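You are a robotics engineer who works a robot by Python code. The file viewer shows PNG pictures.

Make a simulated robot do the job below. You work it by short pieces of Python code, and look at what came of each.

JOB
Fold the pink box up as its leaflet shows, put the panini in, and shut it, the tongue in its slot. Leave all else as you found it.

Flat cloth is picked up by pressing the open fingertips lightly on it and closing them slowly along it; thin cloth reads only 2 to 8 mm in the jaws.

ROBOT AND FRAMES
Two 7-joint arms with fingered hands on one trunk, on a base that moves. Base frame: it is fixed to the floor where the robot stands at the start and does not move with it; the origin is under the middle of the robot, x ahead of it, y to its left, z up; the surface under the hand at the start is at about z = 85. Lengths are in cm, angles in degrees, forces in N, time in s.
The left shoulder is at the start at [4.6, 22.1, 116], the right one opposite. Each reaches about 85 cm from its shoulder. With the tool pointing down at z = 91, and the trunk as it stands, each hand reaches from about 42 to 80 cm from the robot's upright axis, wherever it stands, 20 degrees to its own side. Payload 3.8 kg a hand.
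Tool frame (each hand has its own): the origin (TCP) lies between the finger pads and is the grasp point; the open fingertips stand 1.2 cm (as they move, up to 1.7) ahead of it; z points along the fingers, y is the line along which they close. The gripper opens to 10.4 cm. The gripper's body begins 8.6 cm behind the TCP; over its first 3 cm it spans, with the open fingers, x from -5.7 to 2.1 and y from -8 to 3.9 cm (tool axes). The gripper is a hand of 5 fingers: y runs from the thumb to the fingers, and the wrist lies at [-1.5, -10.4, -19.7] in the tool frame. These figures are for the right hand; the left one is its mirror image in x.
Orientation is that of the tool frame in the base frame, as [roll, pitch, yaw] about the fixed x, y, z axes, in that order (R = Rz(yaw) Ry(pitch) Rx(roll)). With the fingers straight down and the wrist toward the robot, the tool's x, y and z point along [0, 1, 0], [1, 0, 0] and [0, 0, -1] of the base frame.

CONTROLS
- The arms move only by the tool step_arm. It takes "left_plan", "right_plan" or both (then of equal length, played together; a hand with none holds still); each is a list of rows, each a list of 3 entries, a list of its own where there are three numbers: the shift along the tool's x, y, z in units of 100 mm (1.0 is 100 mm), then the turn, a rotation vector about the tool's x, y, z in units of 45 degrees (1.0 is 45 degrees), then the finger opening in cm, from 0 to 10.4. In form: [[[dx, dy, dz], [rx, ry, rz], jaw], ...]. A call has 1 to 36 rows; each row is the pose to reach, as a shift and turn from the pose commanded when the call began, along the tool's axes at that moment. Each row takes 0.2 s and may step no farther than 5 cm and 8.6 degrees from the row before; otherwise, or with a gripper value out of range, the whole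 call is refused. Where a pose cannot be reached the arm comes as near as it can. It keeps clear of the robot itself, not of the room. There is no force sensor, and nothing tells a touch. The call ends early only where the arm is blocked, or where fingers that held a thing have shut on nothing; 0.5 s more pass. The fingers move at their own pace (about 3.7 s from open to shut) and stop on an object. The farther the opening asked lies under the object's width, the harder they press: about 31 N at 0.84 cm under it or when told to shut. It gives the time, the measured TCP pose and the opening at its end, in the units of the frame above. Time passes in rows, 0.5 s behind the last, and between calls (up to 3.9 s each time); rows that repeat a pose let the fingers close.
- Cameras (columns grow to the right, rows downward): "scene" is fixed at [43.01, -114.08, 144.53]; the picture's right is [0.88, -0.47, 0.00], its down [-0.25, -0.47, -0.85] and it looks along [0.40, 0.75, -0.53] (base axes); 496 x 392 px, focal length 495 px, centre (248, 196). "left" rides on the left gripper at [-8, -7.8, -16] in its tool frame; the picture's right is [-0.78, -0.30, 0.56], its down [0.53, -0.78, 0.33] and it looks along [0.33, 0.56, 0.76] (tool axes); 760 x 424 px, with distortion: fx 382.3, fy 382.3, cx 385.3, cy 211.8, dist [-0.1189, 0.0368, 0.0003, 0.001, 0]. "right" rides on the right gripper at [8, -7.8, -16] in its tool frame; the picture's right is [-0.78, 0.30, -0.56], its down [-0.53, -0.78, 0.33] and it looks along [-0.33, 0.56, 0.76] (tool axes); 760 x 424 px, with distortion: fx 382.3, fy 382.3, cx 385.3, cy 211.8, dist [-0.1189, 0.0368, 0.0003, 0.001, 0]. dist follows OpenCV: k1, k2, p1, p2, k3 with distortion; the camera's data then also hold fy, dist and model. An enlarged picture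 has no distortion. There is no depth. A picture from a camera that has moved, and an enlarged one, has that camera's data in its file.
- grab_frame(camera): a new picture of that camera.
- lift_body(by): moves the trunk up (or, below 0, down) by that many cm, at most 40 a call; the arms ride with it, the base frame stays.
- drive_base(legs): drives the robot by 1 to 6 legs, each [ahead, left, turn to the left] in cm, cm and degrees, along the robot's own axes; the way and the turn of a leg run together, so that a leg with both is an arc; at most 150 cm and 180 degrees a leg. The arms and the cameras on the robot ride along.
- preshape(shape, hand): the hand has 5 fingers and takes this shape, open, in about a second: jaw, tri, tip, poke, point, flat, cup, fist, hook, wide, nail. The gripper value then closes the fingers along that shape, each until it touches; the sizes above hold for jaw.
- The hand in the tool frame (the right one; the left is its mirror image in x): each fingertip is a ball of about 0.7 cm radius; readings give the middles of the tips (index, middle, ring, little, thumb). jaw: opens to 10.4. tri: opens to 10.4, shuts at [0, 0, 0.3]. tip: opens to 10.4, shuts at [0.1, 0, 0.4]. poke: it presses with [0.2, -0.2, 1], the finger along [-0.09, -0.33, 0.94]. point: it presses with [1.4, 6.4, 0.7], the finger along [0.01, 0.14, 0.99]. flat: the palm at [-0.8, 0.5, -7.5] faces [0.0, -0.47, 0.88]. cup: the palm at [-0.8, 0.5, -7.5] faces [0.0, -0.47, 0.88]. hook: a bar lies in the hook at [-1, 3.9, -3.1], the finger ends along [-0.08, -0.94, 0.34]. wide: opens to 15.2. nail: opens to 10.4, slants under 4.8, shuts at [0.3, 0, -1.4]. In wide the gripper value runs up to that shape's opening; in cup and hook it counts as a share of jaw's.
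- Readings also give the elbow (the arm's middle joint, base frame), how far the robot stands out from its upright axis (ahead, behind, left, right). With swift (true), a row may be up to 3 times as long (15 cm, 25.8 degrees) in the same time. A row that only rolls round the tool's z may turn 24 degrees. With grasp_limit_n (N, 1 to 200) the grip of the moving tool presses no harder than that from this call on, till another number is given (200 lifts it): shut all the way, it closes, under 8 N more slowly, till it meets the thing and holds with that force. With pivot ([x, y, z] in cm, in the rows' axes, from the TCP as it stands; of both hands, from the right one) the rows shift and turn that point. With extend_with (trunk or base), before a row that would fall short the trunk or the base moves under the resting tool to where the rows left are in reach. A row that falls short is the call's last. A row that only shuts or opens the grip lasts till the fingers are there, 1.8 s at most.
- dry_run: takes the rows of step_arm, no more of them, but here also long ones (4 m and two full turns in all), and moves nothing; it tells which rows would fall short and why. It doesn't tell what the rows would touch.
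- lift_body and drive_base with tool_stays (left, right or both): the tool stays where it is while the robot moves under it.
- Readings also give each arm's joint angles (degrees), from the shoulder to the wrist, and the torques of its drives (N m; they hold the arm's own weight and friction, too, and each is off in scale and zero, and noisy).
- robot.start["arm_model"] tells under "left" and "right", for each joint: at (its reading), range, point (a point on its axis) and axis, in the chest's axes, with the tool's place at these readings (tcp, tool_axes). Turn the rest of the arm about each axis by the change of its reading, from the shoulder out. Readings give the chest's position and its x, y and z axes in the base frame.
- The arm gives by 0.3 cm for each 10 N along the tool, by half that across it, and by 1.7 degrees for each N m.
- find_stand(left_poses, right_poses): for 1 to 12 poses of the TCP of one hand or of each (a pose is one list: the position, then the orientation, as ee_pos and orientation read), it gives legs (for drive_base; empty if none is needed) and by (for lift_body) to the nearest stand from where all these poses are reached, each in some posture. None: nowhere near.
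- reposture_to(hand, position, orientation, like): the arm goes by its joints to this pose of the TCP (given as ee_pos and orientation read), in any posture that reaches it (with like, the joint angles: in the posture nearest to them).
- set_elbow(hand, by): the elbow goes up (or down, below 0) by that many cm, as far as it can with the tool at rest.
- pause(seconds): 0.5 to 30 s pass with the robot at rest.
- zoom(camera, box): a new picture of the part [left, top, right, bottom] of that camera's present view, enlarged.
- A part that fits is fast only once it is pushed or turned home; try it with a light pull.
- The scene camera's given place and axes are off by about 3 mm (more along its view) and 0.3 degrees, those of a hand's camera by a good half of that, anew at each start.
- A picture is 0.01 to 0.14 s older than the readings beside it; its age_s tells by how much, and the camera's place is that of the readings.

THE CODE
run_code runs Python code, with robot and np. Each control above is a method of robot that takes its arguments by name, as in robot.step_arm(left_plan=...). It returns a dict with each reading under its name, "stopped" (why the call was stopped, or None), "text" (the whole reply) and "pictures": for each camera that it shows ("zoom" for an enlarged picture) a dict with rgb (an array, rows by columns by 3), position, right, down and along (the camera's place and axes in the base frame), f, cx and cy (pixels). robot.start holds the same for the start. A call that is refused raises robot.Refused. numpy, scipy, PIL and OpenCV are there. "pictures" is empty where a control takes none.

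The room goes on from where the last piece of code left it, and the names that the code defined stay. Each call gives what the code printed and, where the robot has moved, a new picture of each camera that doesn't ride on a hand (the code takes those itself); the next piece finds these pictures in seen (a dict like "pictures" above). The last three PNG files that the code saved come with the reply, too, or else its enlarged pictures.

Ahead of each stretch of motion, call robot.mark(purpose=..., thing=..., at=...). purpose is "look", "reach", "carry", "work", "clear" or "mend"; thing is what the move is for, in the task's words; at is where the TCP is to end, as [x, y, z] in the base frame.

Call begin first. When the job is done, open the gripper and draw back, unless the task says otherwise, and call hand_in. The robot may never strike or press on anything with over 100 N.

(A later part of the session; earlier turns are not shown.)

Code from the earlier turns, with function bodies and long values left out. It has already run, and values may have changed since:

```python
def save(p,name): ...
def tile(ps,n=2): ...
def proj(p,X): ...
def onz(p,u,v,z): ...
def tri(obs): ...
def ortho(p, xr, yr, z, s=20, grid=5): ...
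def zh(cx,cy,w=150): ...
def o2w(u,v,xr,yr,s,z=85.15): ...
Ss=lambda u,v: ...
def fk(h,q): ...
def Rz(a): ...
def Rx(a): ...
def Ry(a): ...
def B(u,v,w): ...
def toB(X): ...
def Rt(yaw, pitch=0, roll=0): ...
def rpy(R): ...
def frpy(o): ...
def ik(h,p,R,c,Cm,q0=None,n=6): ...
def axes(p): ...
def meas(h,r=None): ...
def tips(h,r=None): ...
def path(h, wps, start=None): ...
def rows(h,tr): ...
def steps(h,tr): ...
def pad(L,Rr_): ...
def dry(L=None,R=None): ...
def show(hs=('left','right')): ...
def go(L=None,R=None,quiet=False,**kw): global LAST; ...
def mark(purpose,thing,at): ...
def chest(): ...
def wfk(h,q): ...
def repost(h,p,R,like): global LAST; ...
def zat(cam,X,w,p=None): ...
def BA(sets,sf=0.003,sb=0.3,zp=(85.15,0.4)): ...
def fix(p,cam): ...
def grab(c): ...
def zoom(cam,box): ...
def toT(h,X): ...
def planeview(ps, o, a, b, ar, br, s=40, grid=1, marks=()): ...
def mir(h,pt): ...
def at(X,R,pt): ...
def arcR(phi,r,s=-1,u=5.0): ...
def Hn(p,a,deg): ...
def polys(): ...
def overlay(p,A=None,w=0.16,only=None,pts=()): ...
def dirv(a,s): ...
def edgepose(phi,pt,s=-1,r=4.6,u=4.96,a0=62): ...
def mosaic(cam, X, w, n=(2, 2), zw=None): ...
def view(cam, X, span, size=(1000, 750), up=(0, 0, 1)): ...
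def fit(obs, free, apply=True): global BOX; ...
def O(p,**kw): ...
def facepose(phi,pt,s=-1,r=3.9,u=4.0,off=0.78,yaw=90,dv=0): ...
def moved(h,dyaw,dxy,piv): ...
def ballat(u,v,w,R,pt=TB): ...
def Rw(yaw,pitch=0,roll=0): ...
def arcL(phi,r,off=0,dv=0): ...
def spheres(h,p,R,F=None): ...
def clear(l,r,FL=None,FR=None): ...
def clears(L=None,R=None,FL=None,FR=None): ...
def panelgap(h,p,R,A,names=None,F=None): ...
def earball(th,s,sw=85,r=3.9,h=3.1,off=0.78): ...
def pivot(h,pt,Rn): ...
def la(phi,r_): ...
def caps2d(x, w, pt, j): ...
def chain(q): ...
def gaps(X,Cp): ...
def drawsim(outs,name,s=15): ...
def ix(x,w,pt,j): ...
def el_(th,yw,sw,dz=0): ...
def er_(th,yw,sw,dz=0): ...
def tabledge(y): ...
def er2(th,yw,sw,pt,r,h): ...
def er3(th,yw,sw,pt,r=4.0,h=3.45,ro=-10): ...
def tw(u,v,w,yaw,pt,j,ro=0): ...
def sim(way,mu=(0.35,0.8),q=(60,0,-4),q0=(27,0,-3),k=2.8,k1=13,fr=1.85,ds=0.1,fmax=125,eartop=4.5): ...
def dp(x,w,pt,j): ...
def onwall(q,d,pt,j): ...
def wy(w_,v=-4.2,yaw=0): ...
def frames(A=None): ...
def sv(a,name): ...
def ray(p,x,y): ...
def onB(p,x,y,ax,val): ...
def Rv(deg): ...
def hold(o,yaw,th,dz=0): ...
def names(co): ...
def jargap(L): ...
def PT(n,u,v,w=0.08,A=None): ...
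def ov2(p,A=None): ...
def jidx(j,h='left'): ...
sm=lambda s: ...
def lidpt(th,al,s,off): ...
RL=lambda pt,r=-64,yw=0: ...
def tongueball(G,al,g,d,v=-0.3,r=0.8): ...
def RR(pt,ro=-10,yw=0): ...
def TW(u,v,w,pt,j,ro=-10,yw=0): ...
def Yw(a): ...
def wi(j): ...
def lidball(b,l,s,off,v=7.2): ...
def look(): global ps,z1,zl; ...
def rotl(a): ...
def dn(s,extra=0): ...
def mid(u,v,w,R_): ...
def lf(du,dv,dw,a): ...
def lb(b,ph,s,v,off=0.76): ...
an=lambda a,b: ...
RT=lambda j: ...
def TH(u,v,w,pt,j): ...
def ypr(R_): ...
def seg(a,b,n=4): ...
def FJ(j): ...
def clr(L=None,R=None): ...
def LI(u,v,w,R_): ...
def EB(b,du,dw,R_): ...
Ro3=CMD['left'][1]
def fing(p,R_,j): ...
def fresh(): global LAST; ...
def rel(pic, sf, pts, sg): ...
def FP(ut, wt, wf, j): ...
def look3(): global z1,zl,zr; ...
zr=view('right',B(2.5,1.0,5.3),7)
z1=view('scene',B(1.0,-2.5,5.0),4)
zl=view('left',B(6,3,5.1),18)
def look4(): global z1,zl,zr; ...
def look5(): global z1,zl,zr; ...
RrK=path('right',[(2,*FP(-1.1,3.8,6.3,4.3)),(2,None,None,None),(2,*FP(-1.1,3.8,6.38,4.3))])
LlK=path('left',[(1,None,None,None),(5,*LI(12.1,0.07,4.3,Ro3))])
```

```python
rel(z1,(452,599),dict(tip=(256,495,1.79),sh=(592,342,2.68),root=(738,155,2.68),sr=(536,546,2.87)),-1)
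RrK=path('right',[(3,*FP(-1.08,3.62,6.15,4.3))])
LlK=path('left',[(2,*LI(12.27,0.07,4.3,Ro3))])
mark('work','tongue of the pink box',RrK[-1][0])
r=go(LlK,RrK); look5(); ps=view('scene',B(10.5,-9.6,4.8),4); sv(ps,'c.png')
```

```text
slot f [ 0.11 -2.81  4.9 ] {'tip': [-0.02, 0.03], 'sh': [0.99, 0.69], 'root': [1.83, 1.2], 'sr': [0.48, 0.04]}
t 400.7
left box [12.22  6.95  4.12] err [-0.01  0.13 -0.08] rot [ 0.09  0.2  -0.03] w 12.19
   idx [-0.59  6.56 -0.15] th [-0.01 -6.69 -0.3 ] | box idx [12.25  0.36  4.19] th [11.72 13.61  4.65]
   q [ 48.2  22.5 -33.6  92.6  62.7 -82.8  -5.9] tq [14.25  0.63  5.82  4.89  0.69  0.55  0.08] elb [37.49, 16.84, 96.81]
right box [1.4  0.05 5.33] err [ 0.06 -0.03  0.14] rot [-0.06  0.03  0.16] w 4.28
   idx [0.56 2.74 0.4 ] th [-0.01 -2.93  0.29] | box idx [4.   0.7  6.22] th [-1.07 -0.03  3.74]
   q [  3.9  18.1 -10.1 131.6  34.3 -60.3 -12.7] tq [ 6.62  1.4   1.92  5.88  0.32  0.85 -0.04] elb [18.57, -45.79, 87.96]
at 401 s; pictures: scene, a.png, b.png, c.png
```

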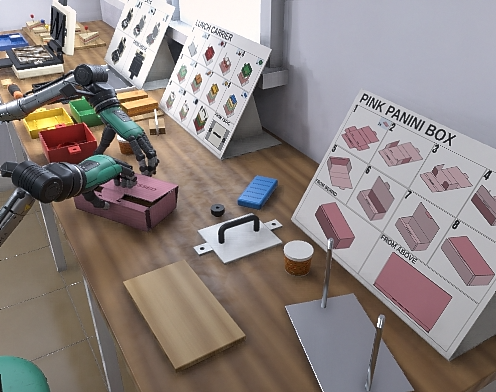

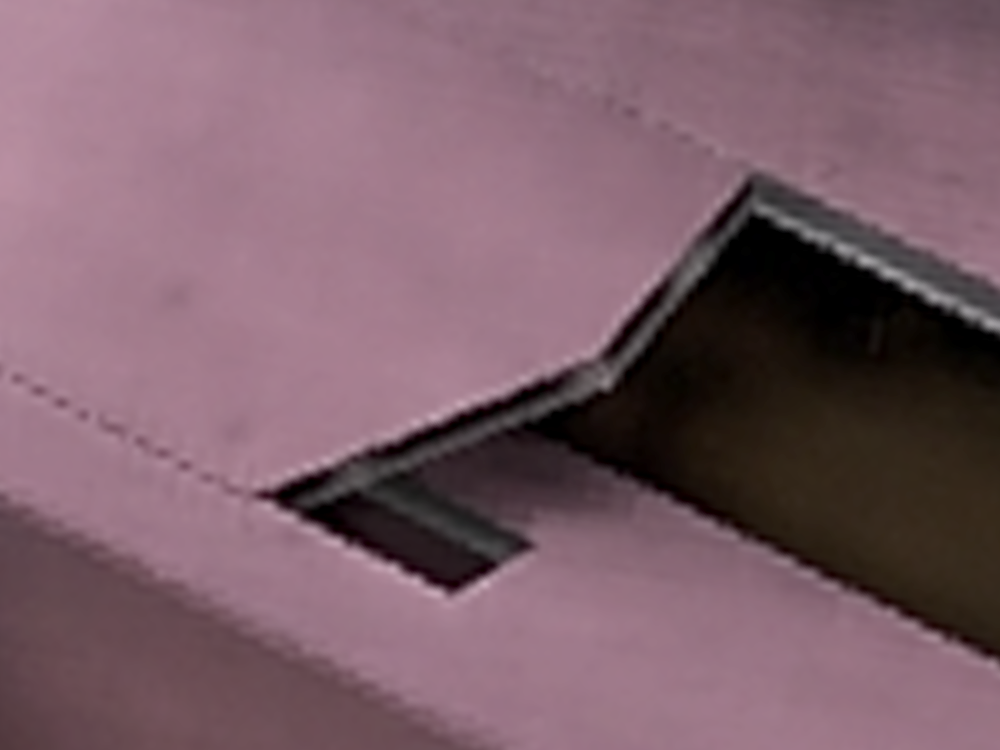

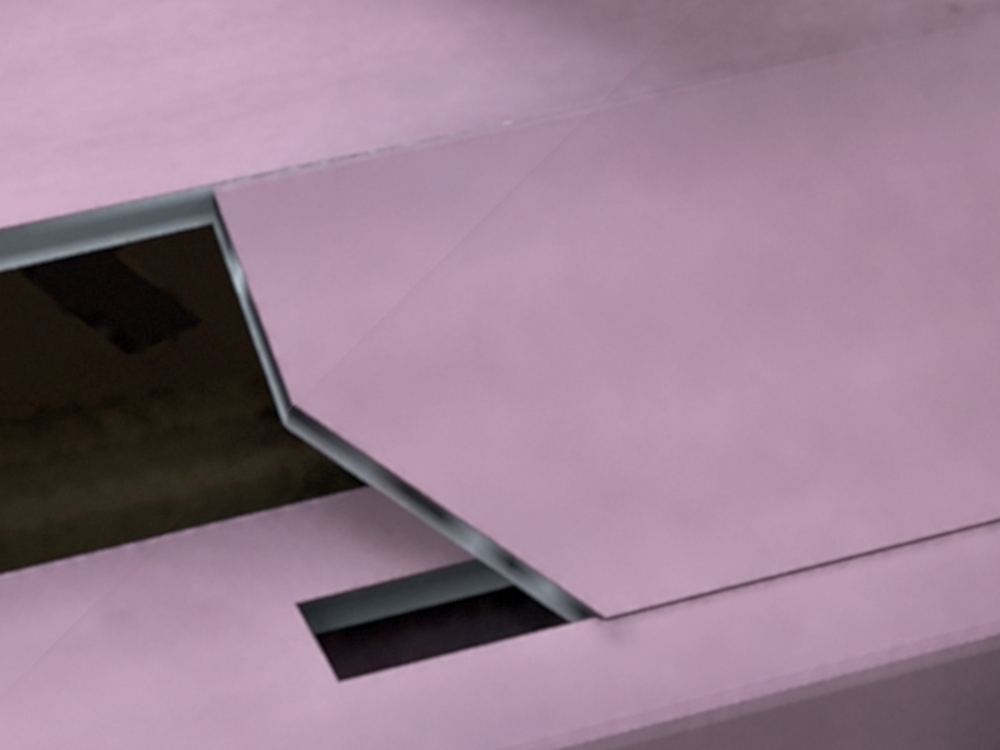

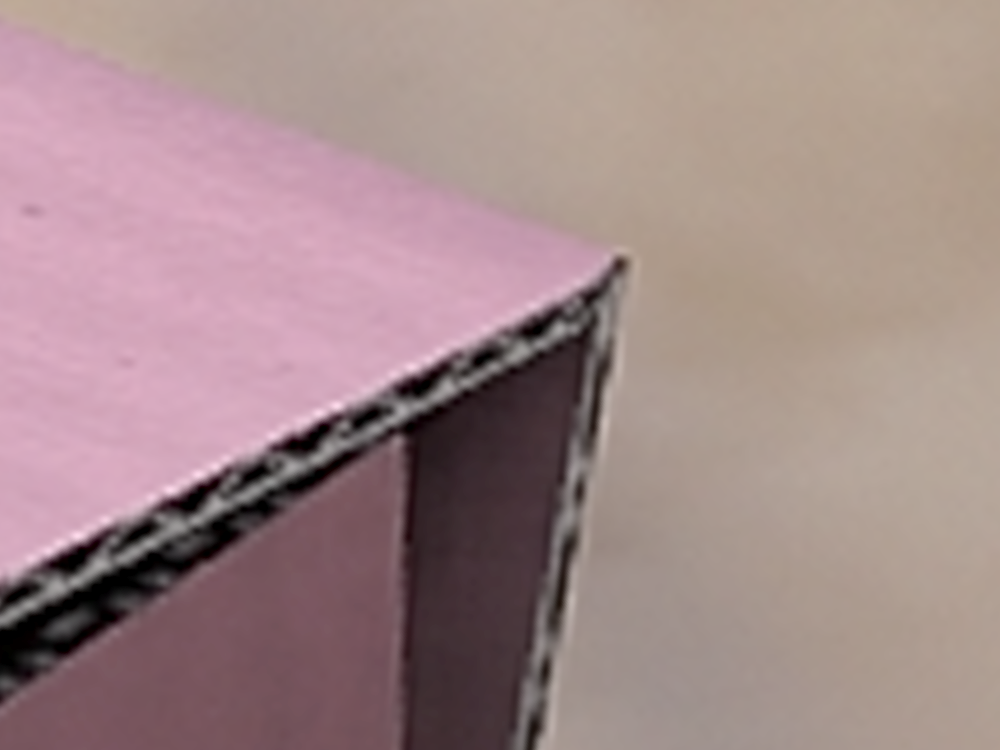

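```python
RrL=path('right',[(3,*FP(-1.3,4.6,6.75,4.0)),(3,*FP(-1.3,5.8,7.4,3.4)),(3,*FP(-0.8,6.55,7.72,3.4))])
print([np.round(fing(*x)[[0,2]],2).tolist() for x in RrL])
d=dry(None,RrL); clr(None,RrL)
def look6():
    global z1,zr,zl
    z1=view('scene',B(1.0,-1.5,6.2),7); zr=view('right',B(1.0,1.0,6.2),8); zl=view('left',B(1.0,1.5,6.2),7)
    sv(z1,'a.png'); sv(zr,'b.png'); sv(zl,'c.png')
if 'short' not in d['text']:
    mark('reach','tongue of the pink box',RrL[-1][0])
    r=go(None,RrL); look6()
```

```text
[[3.93, 6.27], [3.79, 6.49], [3.66, 6.73], [3.51, 6.94], [3.36, 7.17], [3.23, 7.38], [3.42, 7.51], [3.67, 7.63], [3.86, 7.69]]
right 9 rows, max step [0.3 1.8]
every row is in reach
right fingertips at the last pose, as now bent (base frame): [[61.4, -21.0, 93.1], [62.5, -22.3, 93.1], [63.4, -23.6, 93.4], [64.3, -25.0, 94.7], [57.3, -24.8, 91.7]]
hand-hand (7.0, 'i', 'm', 0) [7.0, 7.1, 7.3, 7.5, 7.7, 7.9, 7.8, 7.5, 7.3]
t 403.0
left box [12.22  6.94  4.14] err [-0.    0.13 -0.06] rot [ 0.09  0.2  -0.03] w 12.18
   idx [-0.59  6.56 -0.15] th [-0.01 -6.69 -0.3 ] | box idx [12.26  0.36  4.21] th [11.73 13.6   4.67]
   q [ 48.3  22.5 -33.6  92.6  62.7 -82.8  -5.9] tq [13.71  0.25  5.56  4.94  0.53  0.6   0.04] elb [37.49, 16.84, 96.81]
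right box [1.41 0.06 7.56] err [-0.05 -0.02  0.1 ] rot [ 0.01 -0.03  0.12] w 3.34
   idx [0.65 2.4  0.33] th [ 0.02 -2.42  0.35] | box idx [3.79 0.79 7.86] th [-0.84  0.01  6.6 ]
   q [ 17.9  17.9 -14.2 129.7  32.1 -80.9  -4.4] tq [8.93 0.23 2.32 5.3  0.07 0.87 0.07] elb [25.34, -45.56, 89.16]
at 403 s; pictures: scene, a.png, b.png, c.png
```

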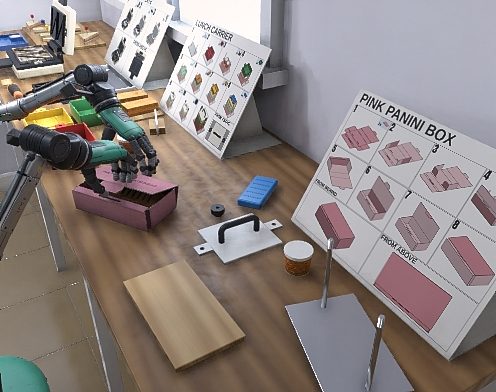

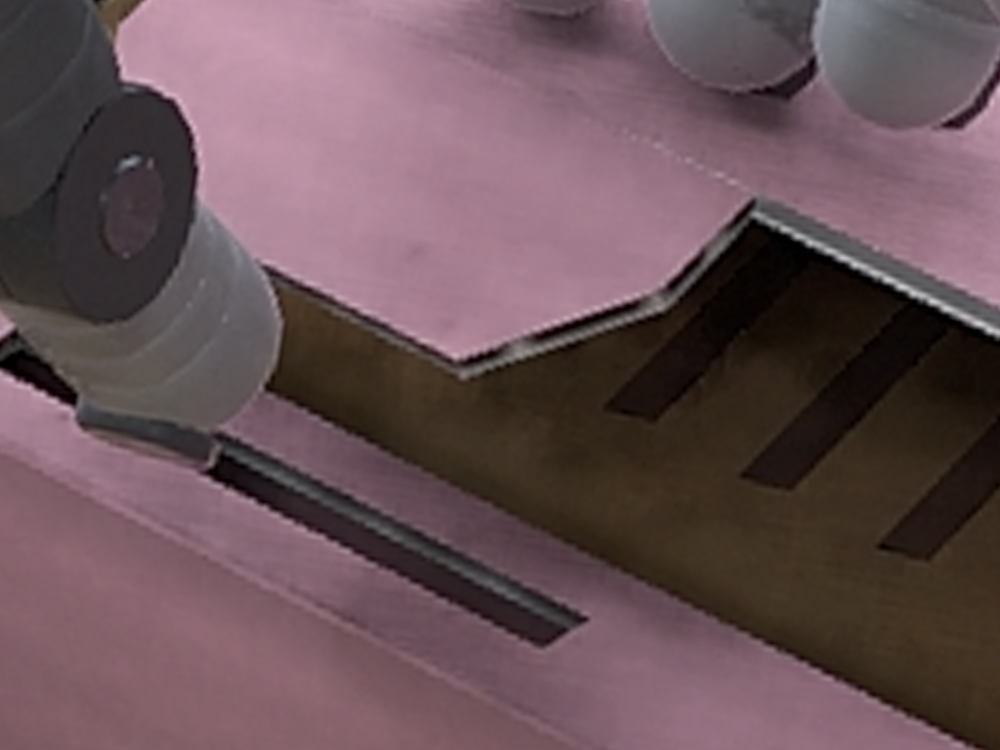

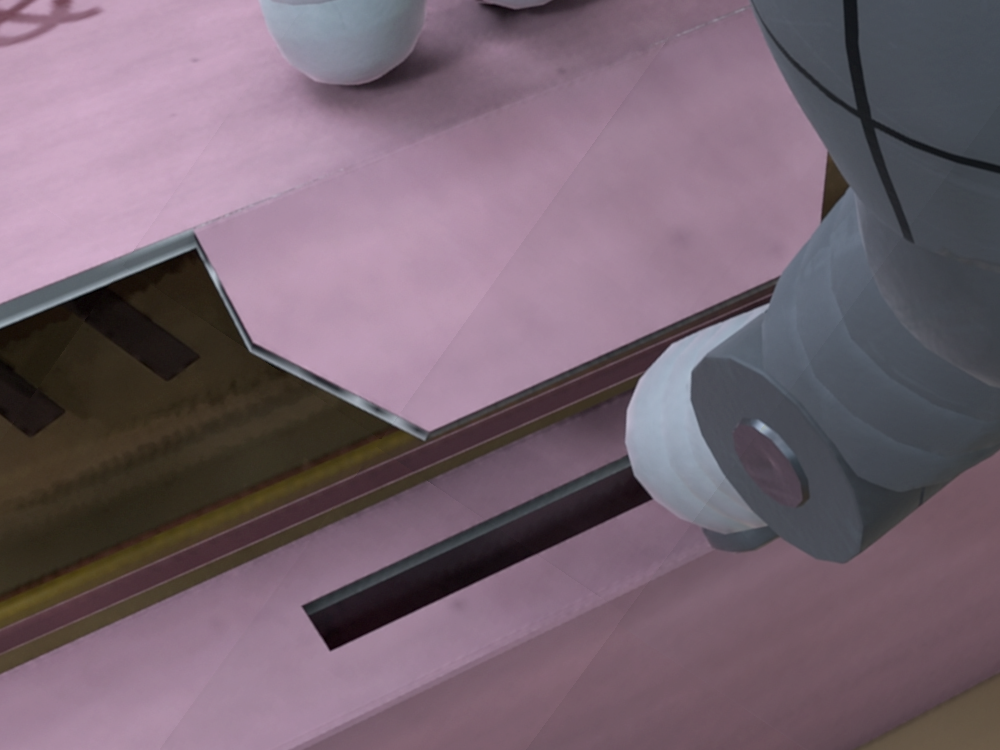

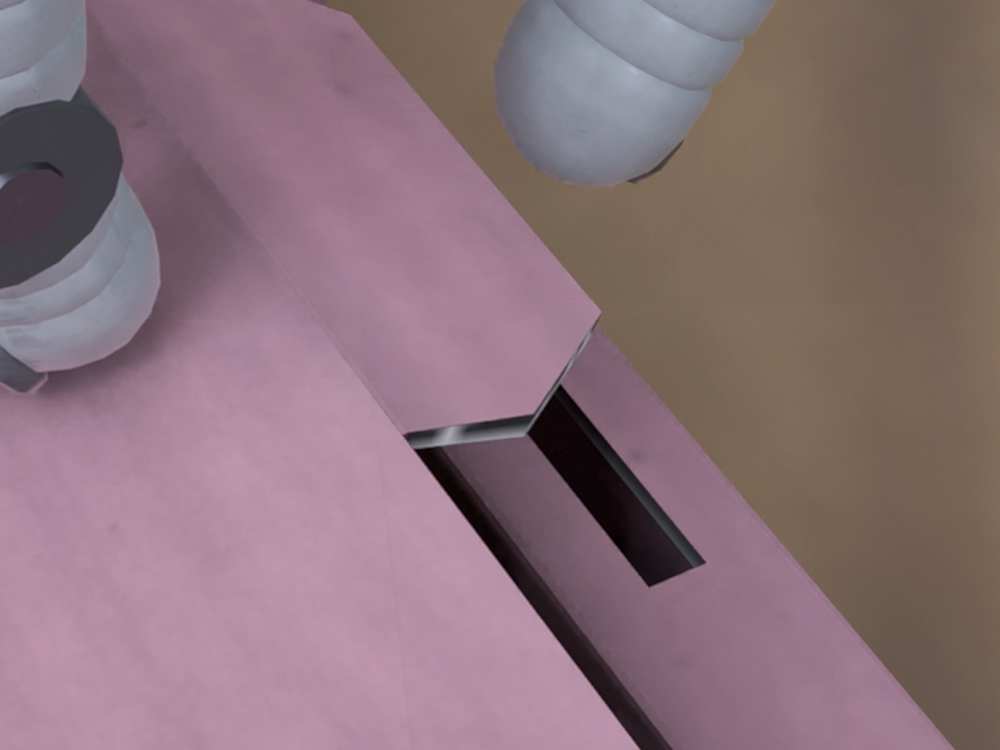

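```python
rel(z1,(544,649),dict(tip=(456,362,1.79),sh=(661,287,2.68),root=(754,198,2.68),sr=(591,621,2.87)),-1)
print(toB(tri([(z1,185,325),(zl,592,88),(zr,715,430)])[0]))
RrM=path('right',[(2,*FP(-0.28,6.62,7.6,3.4)),(2,*FP(0.0,6.28,7.52,3.4)),(2,*FP(0.35,5.93,7.45,3.4)),(3,*FP(0.7,5.72,7.38,3.4))])
print([np.round(fing(*x)[[0,2]],2).tolist() for x in RrM])
d=dry(None,RrM); clr(None,RrM)
if 'short' not in d['text']:
    mark('work','tongue of the pink box',RrM[-1][0])
    r=go(None,RrM); look6()
```

```text
slot f [ 0.11 -2.81  4.9 ] {'tip': [0.22, 1.78], 'sh': [1.35, 2.28], 'root': [2.28, 2.61], 'sr': [0.47, 0.03]}
[-0.7  -0.02  6.75]
[[4.12, 7.64], [4.42, 7.57], [4.54, 7.54], [4.64, 7.49], [4.78, 7.45], [4.91, 7.43], [5.03, 7.39], [5.14, 7.37], [5.21, 7.36]]
right 9 rows, max step [0.3 1.7]
every row is in reach
right fingertips at the last pose, as now bent (base frame): [[62.2, -20.4, 92.7], [63.3, -21.7, 92.7], [64.2, -23.1, 93.0], [64.8, -24.5, 94.2], [59.0, -23.6, 91.0]]
hand-hand (6.0, 'i', 'm', 8) [7.0, 6.6, 6.6, 6.5, 6.5, 6.3, 6.2, 6.1, 6.0]
t 405.3
left box [12.23  6.95  4.13] err [ 0.01  0.13 -0.07] rot [ 0.09  0.2  -0.03] w 12.15
   idx [-0.62  6.68 -0.2 ] th [-0.01 -6.69 -0.3 ] | box idx [12.26  0.24  4.26] th [11.73 13.61  4.66]
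   q [ 48.3  22.5 -33.6  92.6  62.7 -82.8  -5.8] tq [13.87 -0.18  5.73  5.44  0.66  0.67  0.03] elb [37.49, 16.84, 96.81]
right box [2.92 0.13 6.92] err [0.07 0.05 0.05] rot [-0.07 -0.1  -0.01] w 3.52
   idx [0.65 2.4  0.33] th [-0.05 -2.47  0.32] | box idx [5.26 0.86 7.47] th [0.74 0.   5.73]
   q [ 14.   17.5 -13.7 128.9  31.8 -71.4  -7.2] tq [8.76 0.15 2.19 5.96 0.21 0.94 0.03] elb [23.27, -45.35, 88.42]
at 405 s; pictures: scene, a.png, b.png, c.png
```

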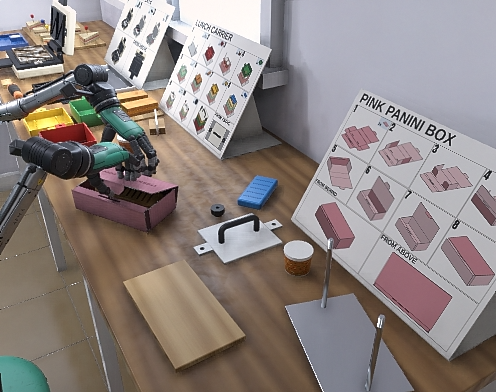

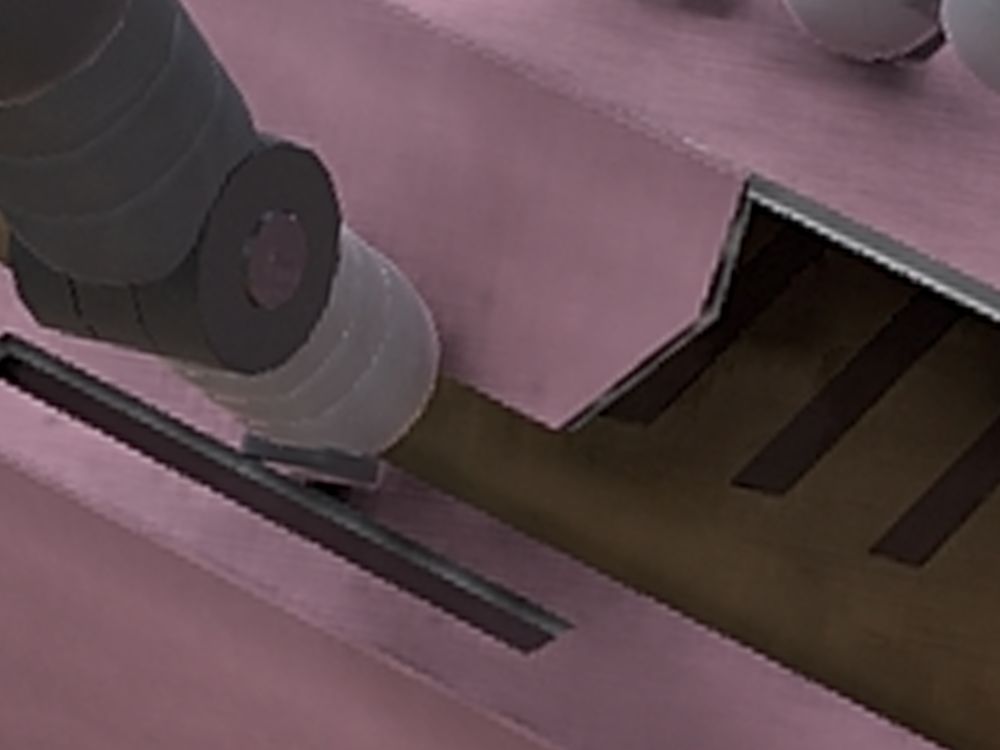

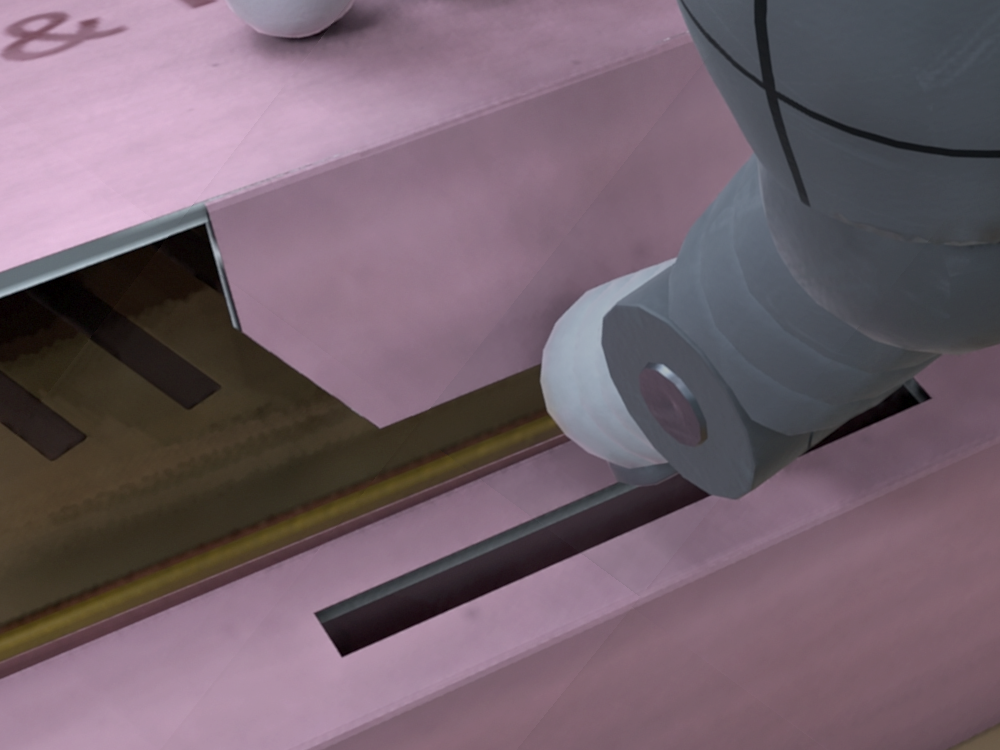

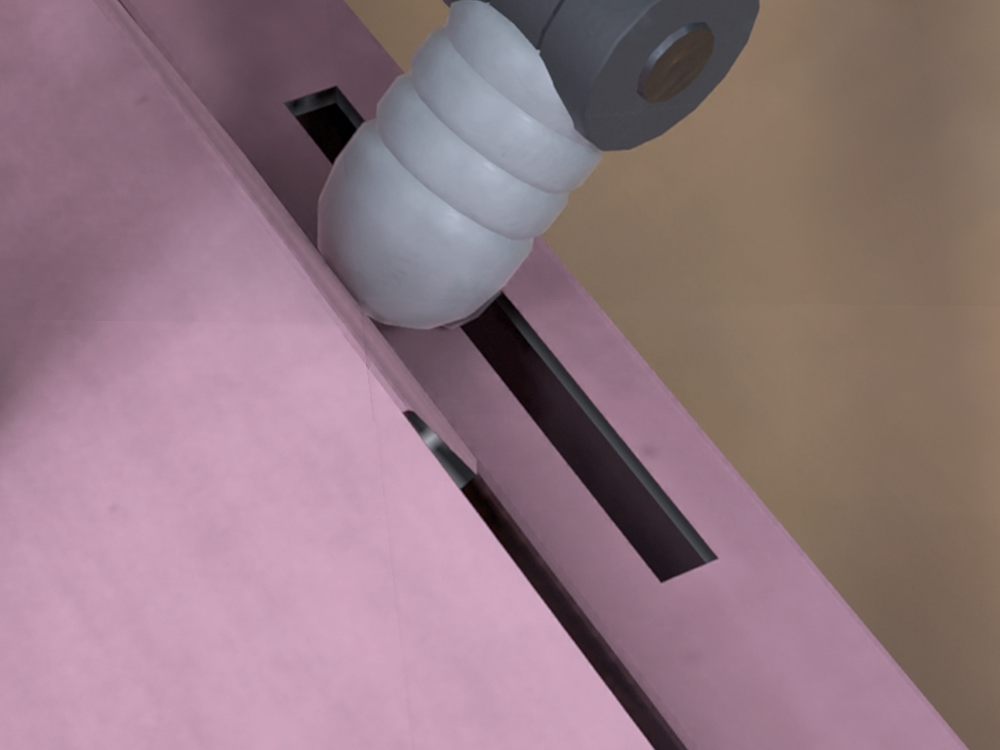

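```python
rel(z1,(527,656),dict(tip=(557,429,1.79),sh=(701,316,2.68),root=(748,177,2.68),sr=(576,628,2.87)),-1)
RrN=path('right',[(4,*FP(-0.9,5.95,7.55,3.4)),(2,*FP(-1.5,5.2,7.3,3.8)),(4,*FP(-1.2,3.95,6.75,4.3))])
print([np.round(fing(*x)[[0,2]],2).tolist() for x in RrN])
d=dry(None,RrN); clr(None,RrN)
if 'short' not in d['text']:
    mark('work','tongue of the pink box',RrN[-1][0])
    r=go(None,RrN); look4()
```

```text
slot f [-0.04 -2.79  4.9 ] {'tip': [1.4, 0.8], 'sh': [1.92, 1.86], 'root': [2.38, 2.79], 'sr': [0.49, 0.02]}
[[4.92, 7.39], [4.5, 7.44], [4.04, 7.49], [3.63, 7.53], [3.41, 7.43], [3.27, 7.28], [3.38, 7.11], [3.53, 6.94], [3.67, 6.8], [3.77, 6.73]]
right 10 rows, max step [0.5 2.1]
every row is in reach
right fingertips at the last pose, as now bent (base frame): [[60.7, -21.5, 91.8], [61.8, -22.8, 91.9], [62.7, -24.2, 92.1], [63.1, -25.7, 93.3], [57.7, -24.5, 89.5]]
hand-hand (6.3, 'i', 'm', 0) [6.3, 6.7, 7.2, 7.6, 7.8, 7.9, 7.7, 7.5, 7.3, 7.2]
t 408.0
left box [12.21  6.96  4.15] err [-0.02  0.14 -0.05] rot [ 0.09  0.2  -0.03] w 12.24
   idx [-0.57  6.63 -0.18] th [-0.01 -6.69 -0.3 ] | box idx [12.28  0.3   4.24] th [11.71 13.61  4.68]
   q [ 48.2  22.5 -33.6  92.5  62.7 -82.8  -5.9] tq [14.29  0.48  5.68  5.36  0.57  0.63  0.05] elb [37.23, 16.75, 96.54]
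right box [ 1.15 -0.06  5.67] err [ 0.02 -0.14  0.02] rot [ 0.12 -0.22 -0.21] w 4.23
   idx [0.59 2.74 0.36] th [ 0.04 -2.91  0.28] | box idx [3.68 0.63 6.73] th [-1.23 -0.11  3.97]
   q [  1.6  18.5  -9.  132.5  36.1 -56.6 -14.8] tq [ 5.82  1.52  2.12  6.01  0.37  1.04 -0.06] elb [17.49, -45.96, 88.02]
at 408 s; pictures: scene, a.png, b.png, c.png
```

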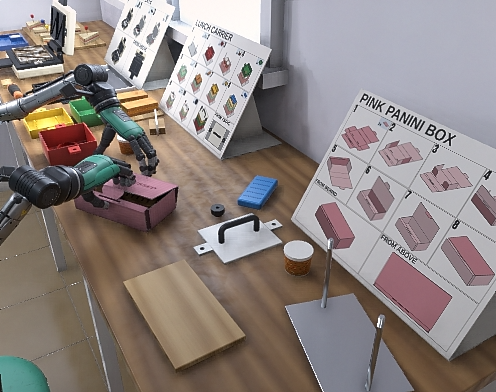

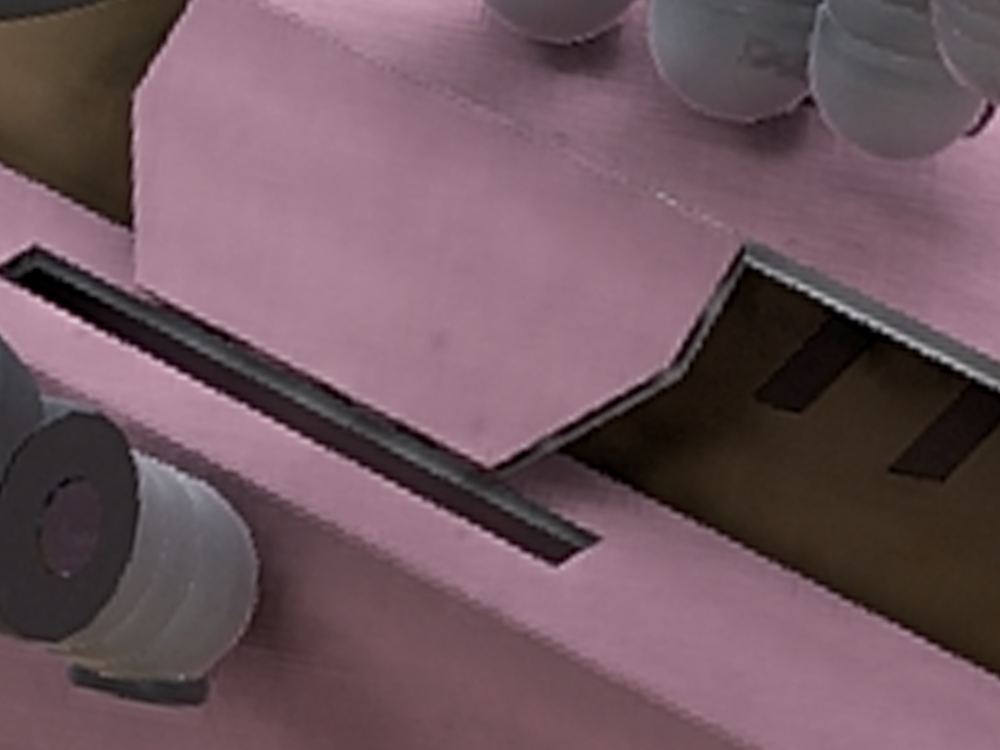

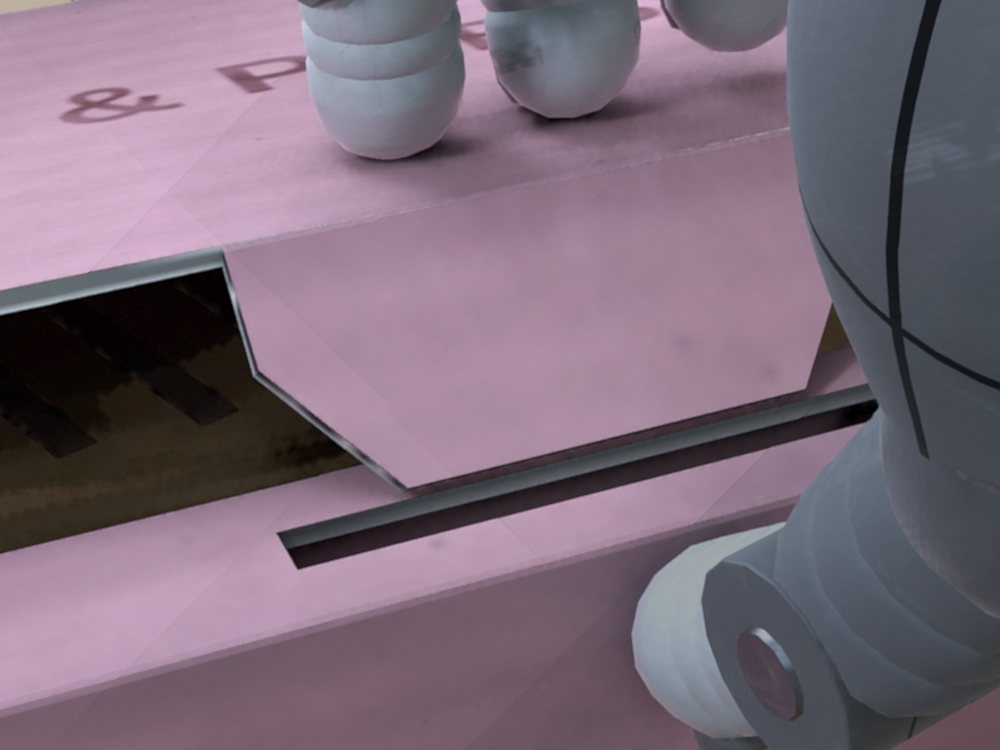

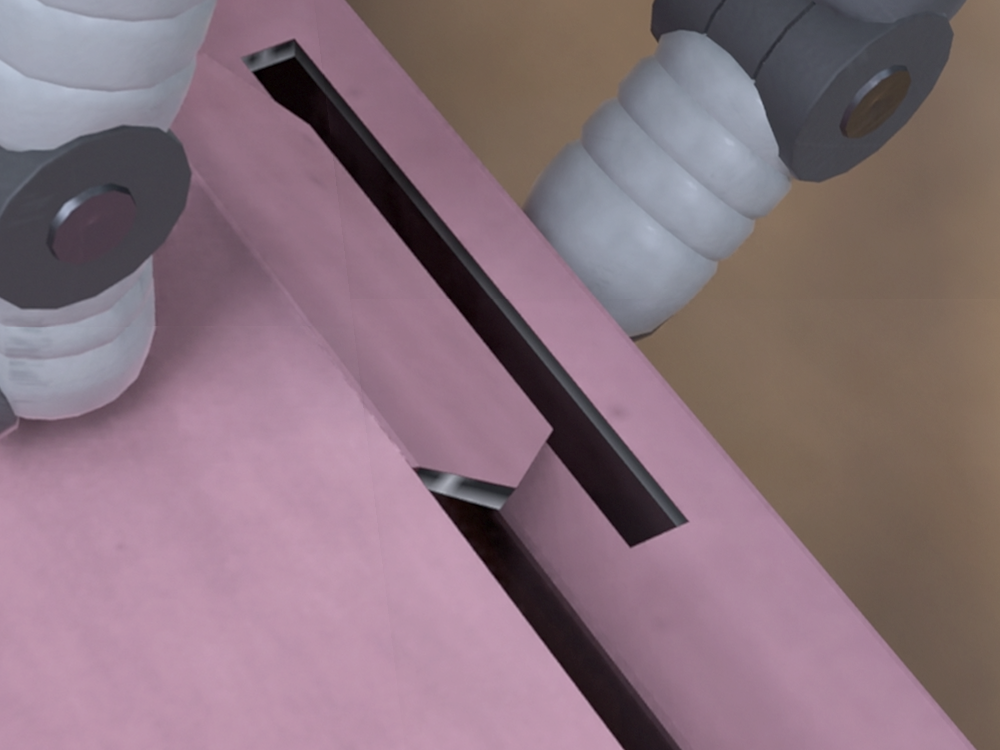

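```python
rel(z1,(556,568),dict(tip=(486,465,1.79),sh=(668,362,2.68),root=(745,244,2.68),sr=(604,540,2.87)),-1)
RrO=path('right',[(2,*FP(-1.25,3.8,6.52,4.3)),(2,*FP(-1.25,3.6,6.36,4.3)),(2,*FP(-1.25,3.4,6.25,4.3)),(3,*FP(-1.25,3.05,6.03,4.3)),(3,*FP(-1.25,2.6,5.62,4.3)),(2,*FP(-1.25,2.3,5.32,4.3))])
LlO=path('left',[(2,*LI(12.08,0.07,4.3,Ro3)),(2,*LI(11.86,0.07,4.3,Ro3)),(2,*LI(11.52,0.07,4.3,Ro3)),(3,*LI(11.03,0.07,4.3,Ro3)),(3,*LI(10.65,0.07,4.3,Ro3))])
print([np.round(fing(*x)[[0,2]],2).tolist() for x in RrO])
d=dry(LlO,RrO); clr(LlO,RrO)
if 'short' not in d['text']:
    mark('work','tongue of the pink box',RrO[-1][0])
    r=go(LlO,RrO); look3(); ps=view('scene',B(5.0,-9.6,4.0),11); sv(ps,'c.png')
```

```text
slot f [ 0.05 -2.79  4.9 ] {'tip': [0.4, 0.21], 'sh': [1.3, 1.03], 'root': [2.07, 1.67], 'sr': [0.48, 0.02]}
[[3.77, 6.63], [3.77, 6.5], [3.76, 6.42], [3.75, 6.34], [3.72, 6.29], [3.7, 6.23], [3.67, 6.17], [3.64, 6.09], [3.62, 6.02], [3.61, 5.89], [3.6, 5.75], [3.59, 5.61], [3.59, 5.44], [3.59, 5.31]]
left 14 rows, max step [0.2 0. ]
right 14 rows, max step [0.2 0.5]
every row is in reach
left fingertips at the last pose, as now bent (base frame): [[66.9, -17.8, 89.6], [68.2, -16.9, 89.1], [69.5, -15.9, 88.9], [71.0, -14.3, 90.5], [58.9, -7.2, 90.0]]
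right fingertips at the last pose, as now bent (base frame): [[60.9, -21.4, 90.6], [62.0, -22.7, 90.7], [62.7, -24.1, 91.0], [63.3, -25.6, 92.1], [57.3, -24.8, 87.6]]
hand-hand (5.5, 'i', 'm', 13) [7.1, 7.0, 6.9, 6.8, 6.6, 6.5, 6.3, 6.2, 6.0, 5.9, 5.7, 5.6, 5.6, 5.5]
t 411.3
left box [10.54  6.9   4.18] err [-0.07  0.08 -0.02] rot [-0.06  0.19 -0.23] w 12.17
   idx [-0.61  6.67 -0.28] th [-0.01 -6.69 -0.3 ] | box idx [10.62  0.2   4.39] th [10.01 13.55  4.7 ]
   q [ 46.7  22.7 -34.1  96.   61.6 -82.7  -3.3] tq [13.2  -0.79  4.94  5.36  0.9   0.48 -0.05] elb [36.72, 16.61, 96.5]
right box [0.99 0.06 4.51] err [-0.01 -0.02  0.41] rot [-0.5  -0.12  0.19] w 4.42
   idx [0.52 2.94 0.42] th [-0.06 -3.    0.3 ] | box idx [3.66 0.66 5.77] th [-1.35 -0.07  2.62]
   q [ -2.3  19.   -8.4 131.3  38.7 -49.4 -18.3] tq [3.64 2.07 1.03 4.89 0.23 0.25 0.01] elb [15.63, -46.29, 88.19]
at 411 s; pictures: scene, a.png, b.png, c.png
```

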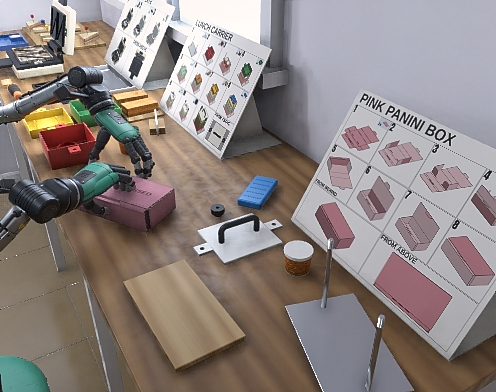

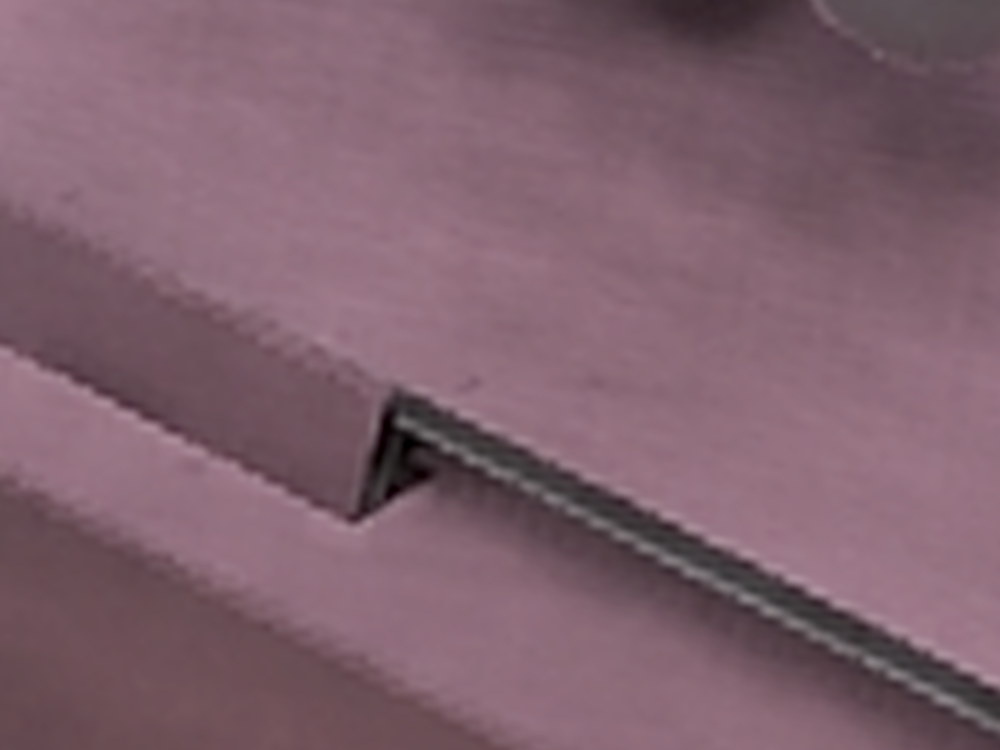

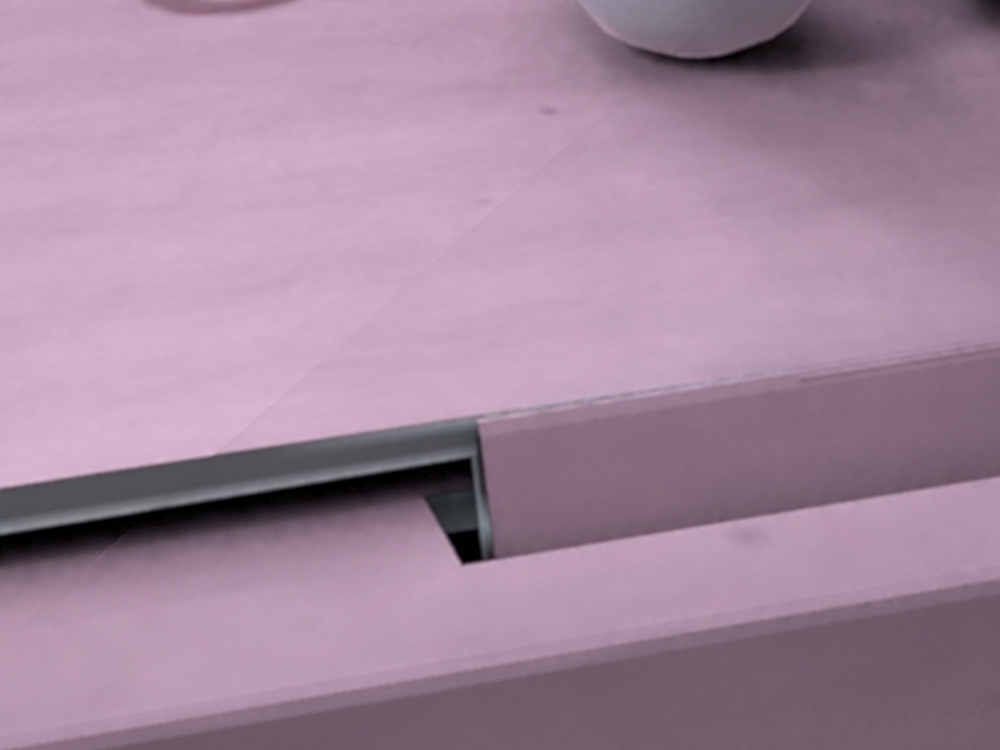

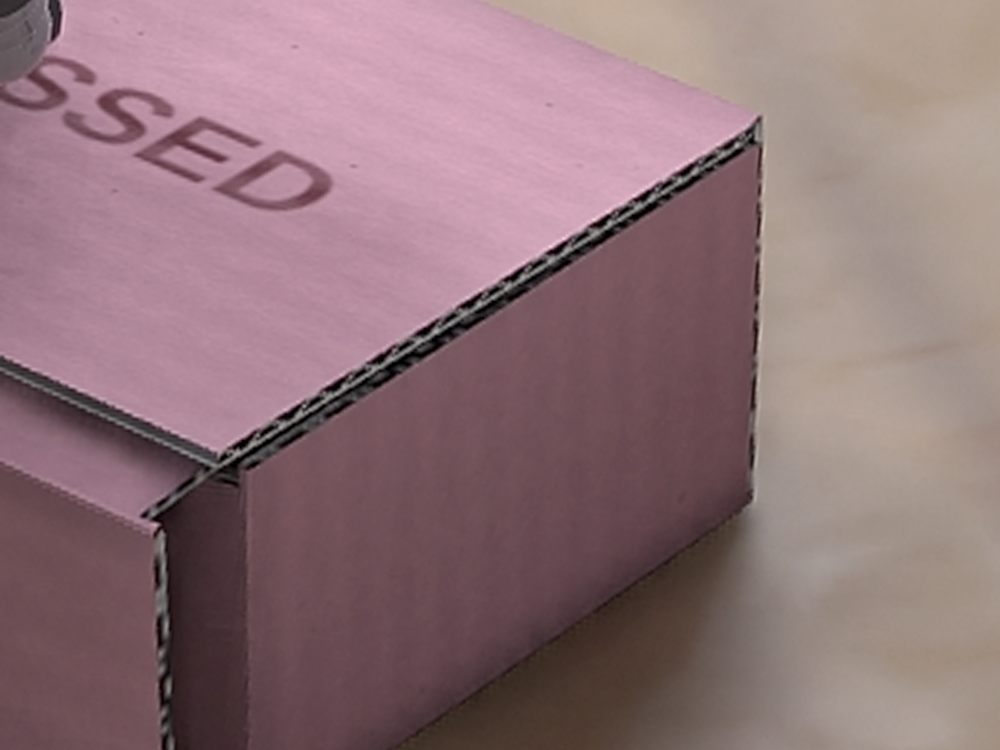

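```python
def strip(pics,x0=250,x1=600): sv(np.hstack([p['rgb'][100:650,x0:x1] for p in pics]),'a.png')
def zs(): return view('scene',B(1.0,-2.5,5.0),4)
S_=[z1]
RrF=path('right',[(3,*FP(-1.5,2.7,5.72,4.3)),(3,*FP(-1.8,3.1,6.15,4.3))])
LlF=path('left',[(3,*LI(10.85,0.07,4.3,Ro3)),(3,*LI(11.25,0.07,4.3,Ro3))])
mark('clear','lid of the pink box',RrF[-1][0])
r=go(LlF,RrF); S_.append(zs())
for s in (1.0,4.0):
    LAST=robot.pause(seconds=s); S_.append(zs())
strip(S_); zl=view('left',B(6,3,5.1),18); ps=view('scene',B(4,-3,5),12); sv(ps,'b.png'); sv(zl,'c.png')
```

```text
t 413.1
left box [11.14  6.88  4.26] err [-0.07  0.07  0.06] rot [ 0.09  0.1  -0.03] w 12.17
   idx [-0.61  6.67 -0.28] th [-0.01 -6.69 -0.3 ] | box idx [11.2   0.18  4.46] th [10.64 13.54  4.79]
   q [ 47.4  22.6 -33.9  94.8  62.1 -82.9  -4.3] tq [14.03  0.03  5.27  5.    0.36  0.71  0.02] elb [37.14, 16.78, 96.44]
right box [ 0.55 -0.    4.77] err [ 0.11 -0.08 -0.15] rot [0.36 0.15 0.13] w 4.33
   idx [0.52 2.94 0.42] th [-0.06 -3.    0.3 ] | box idx [3.23 0.61 6.01] th [-1.81 -0.14  2.9 ]
   q [ -2.6  19.5  -7.8 132.5  38.9 -50.6 -17.6] tq [6.3  1.14 2.1  6.61 0.3  1.05 0.  ] elb [15.74, -46.6, 88.09]
at 418 s; pictures: scene, a.png, b.png, c.png
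```

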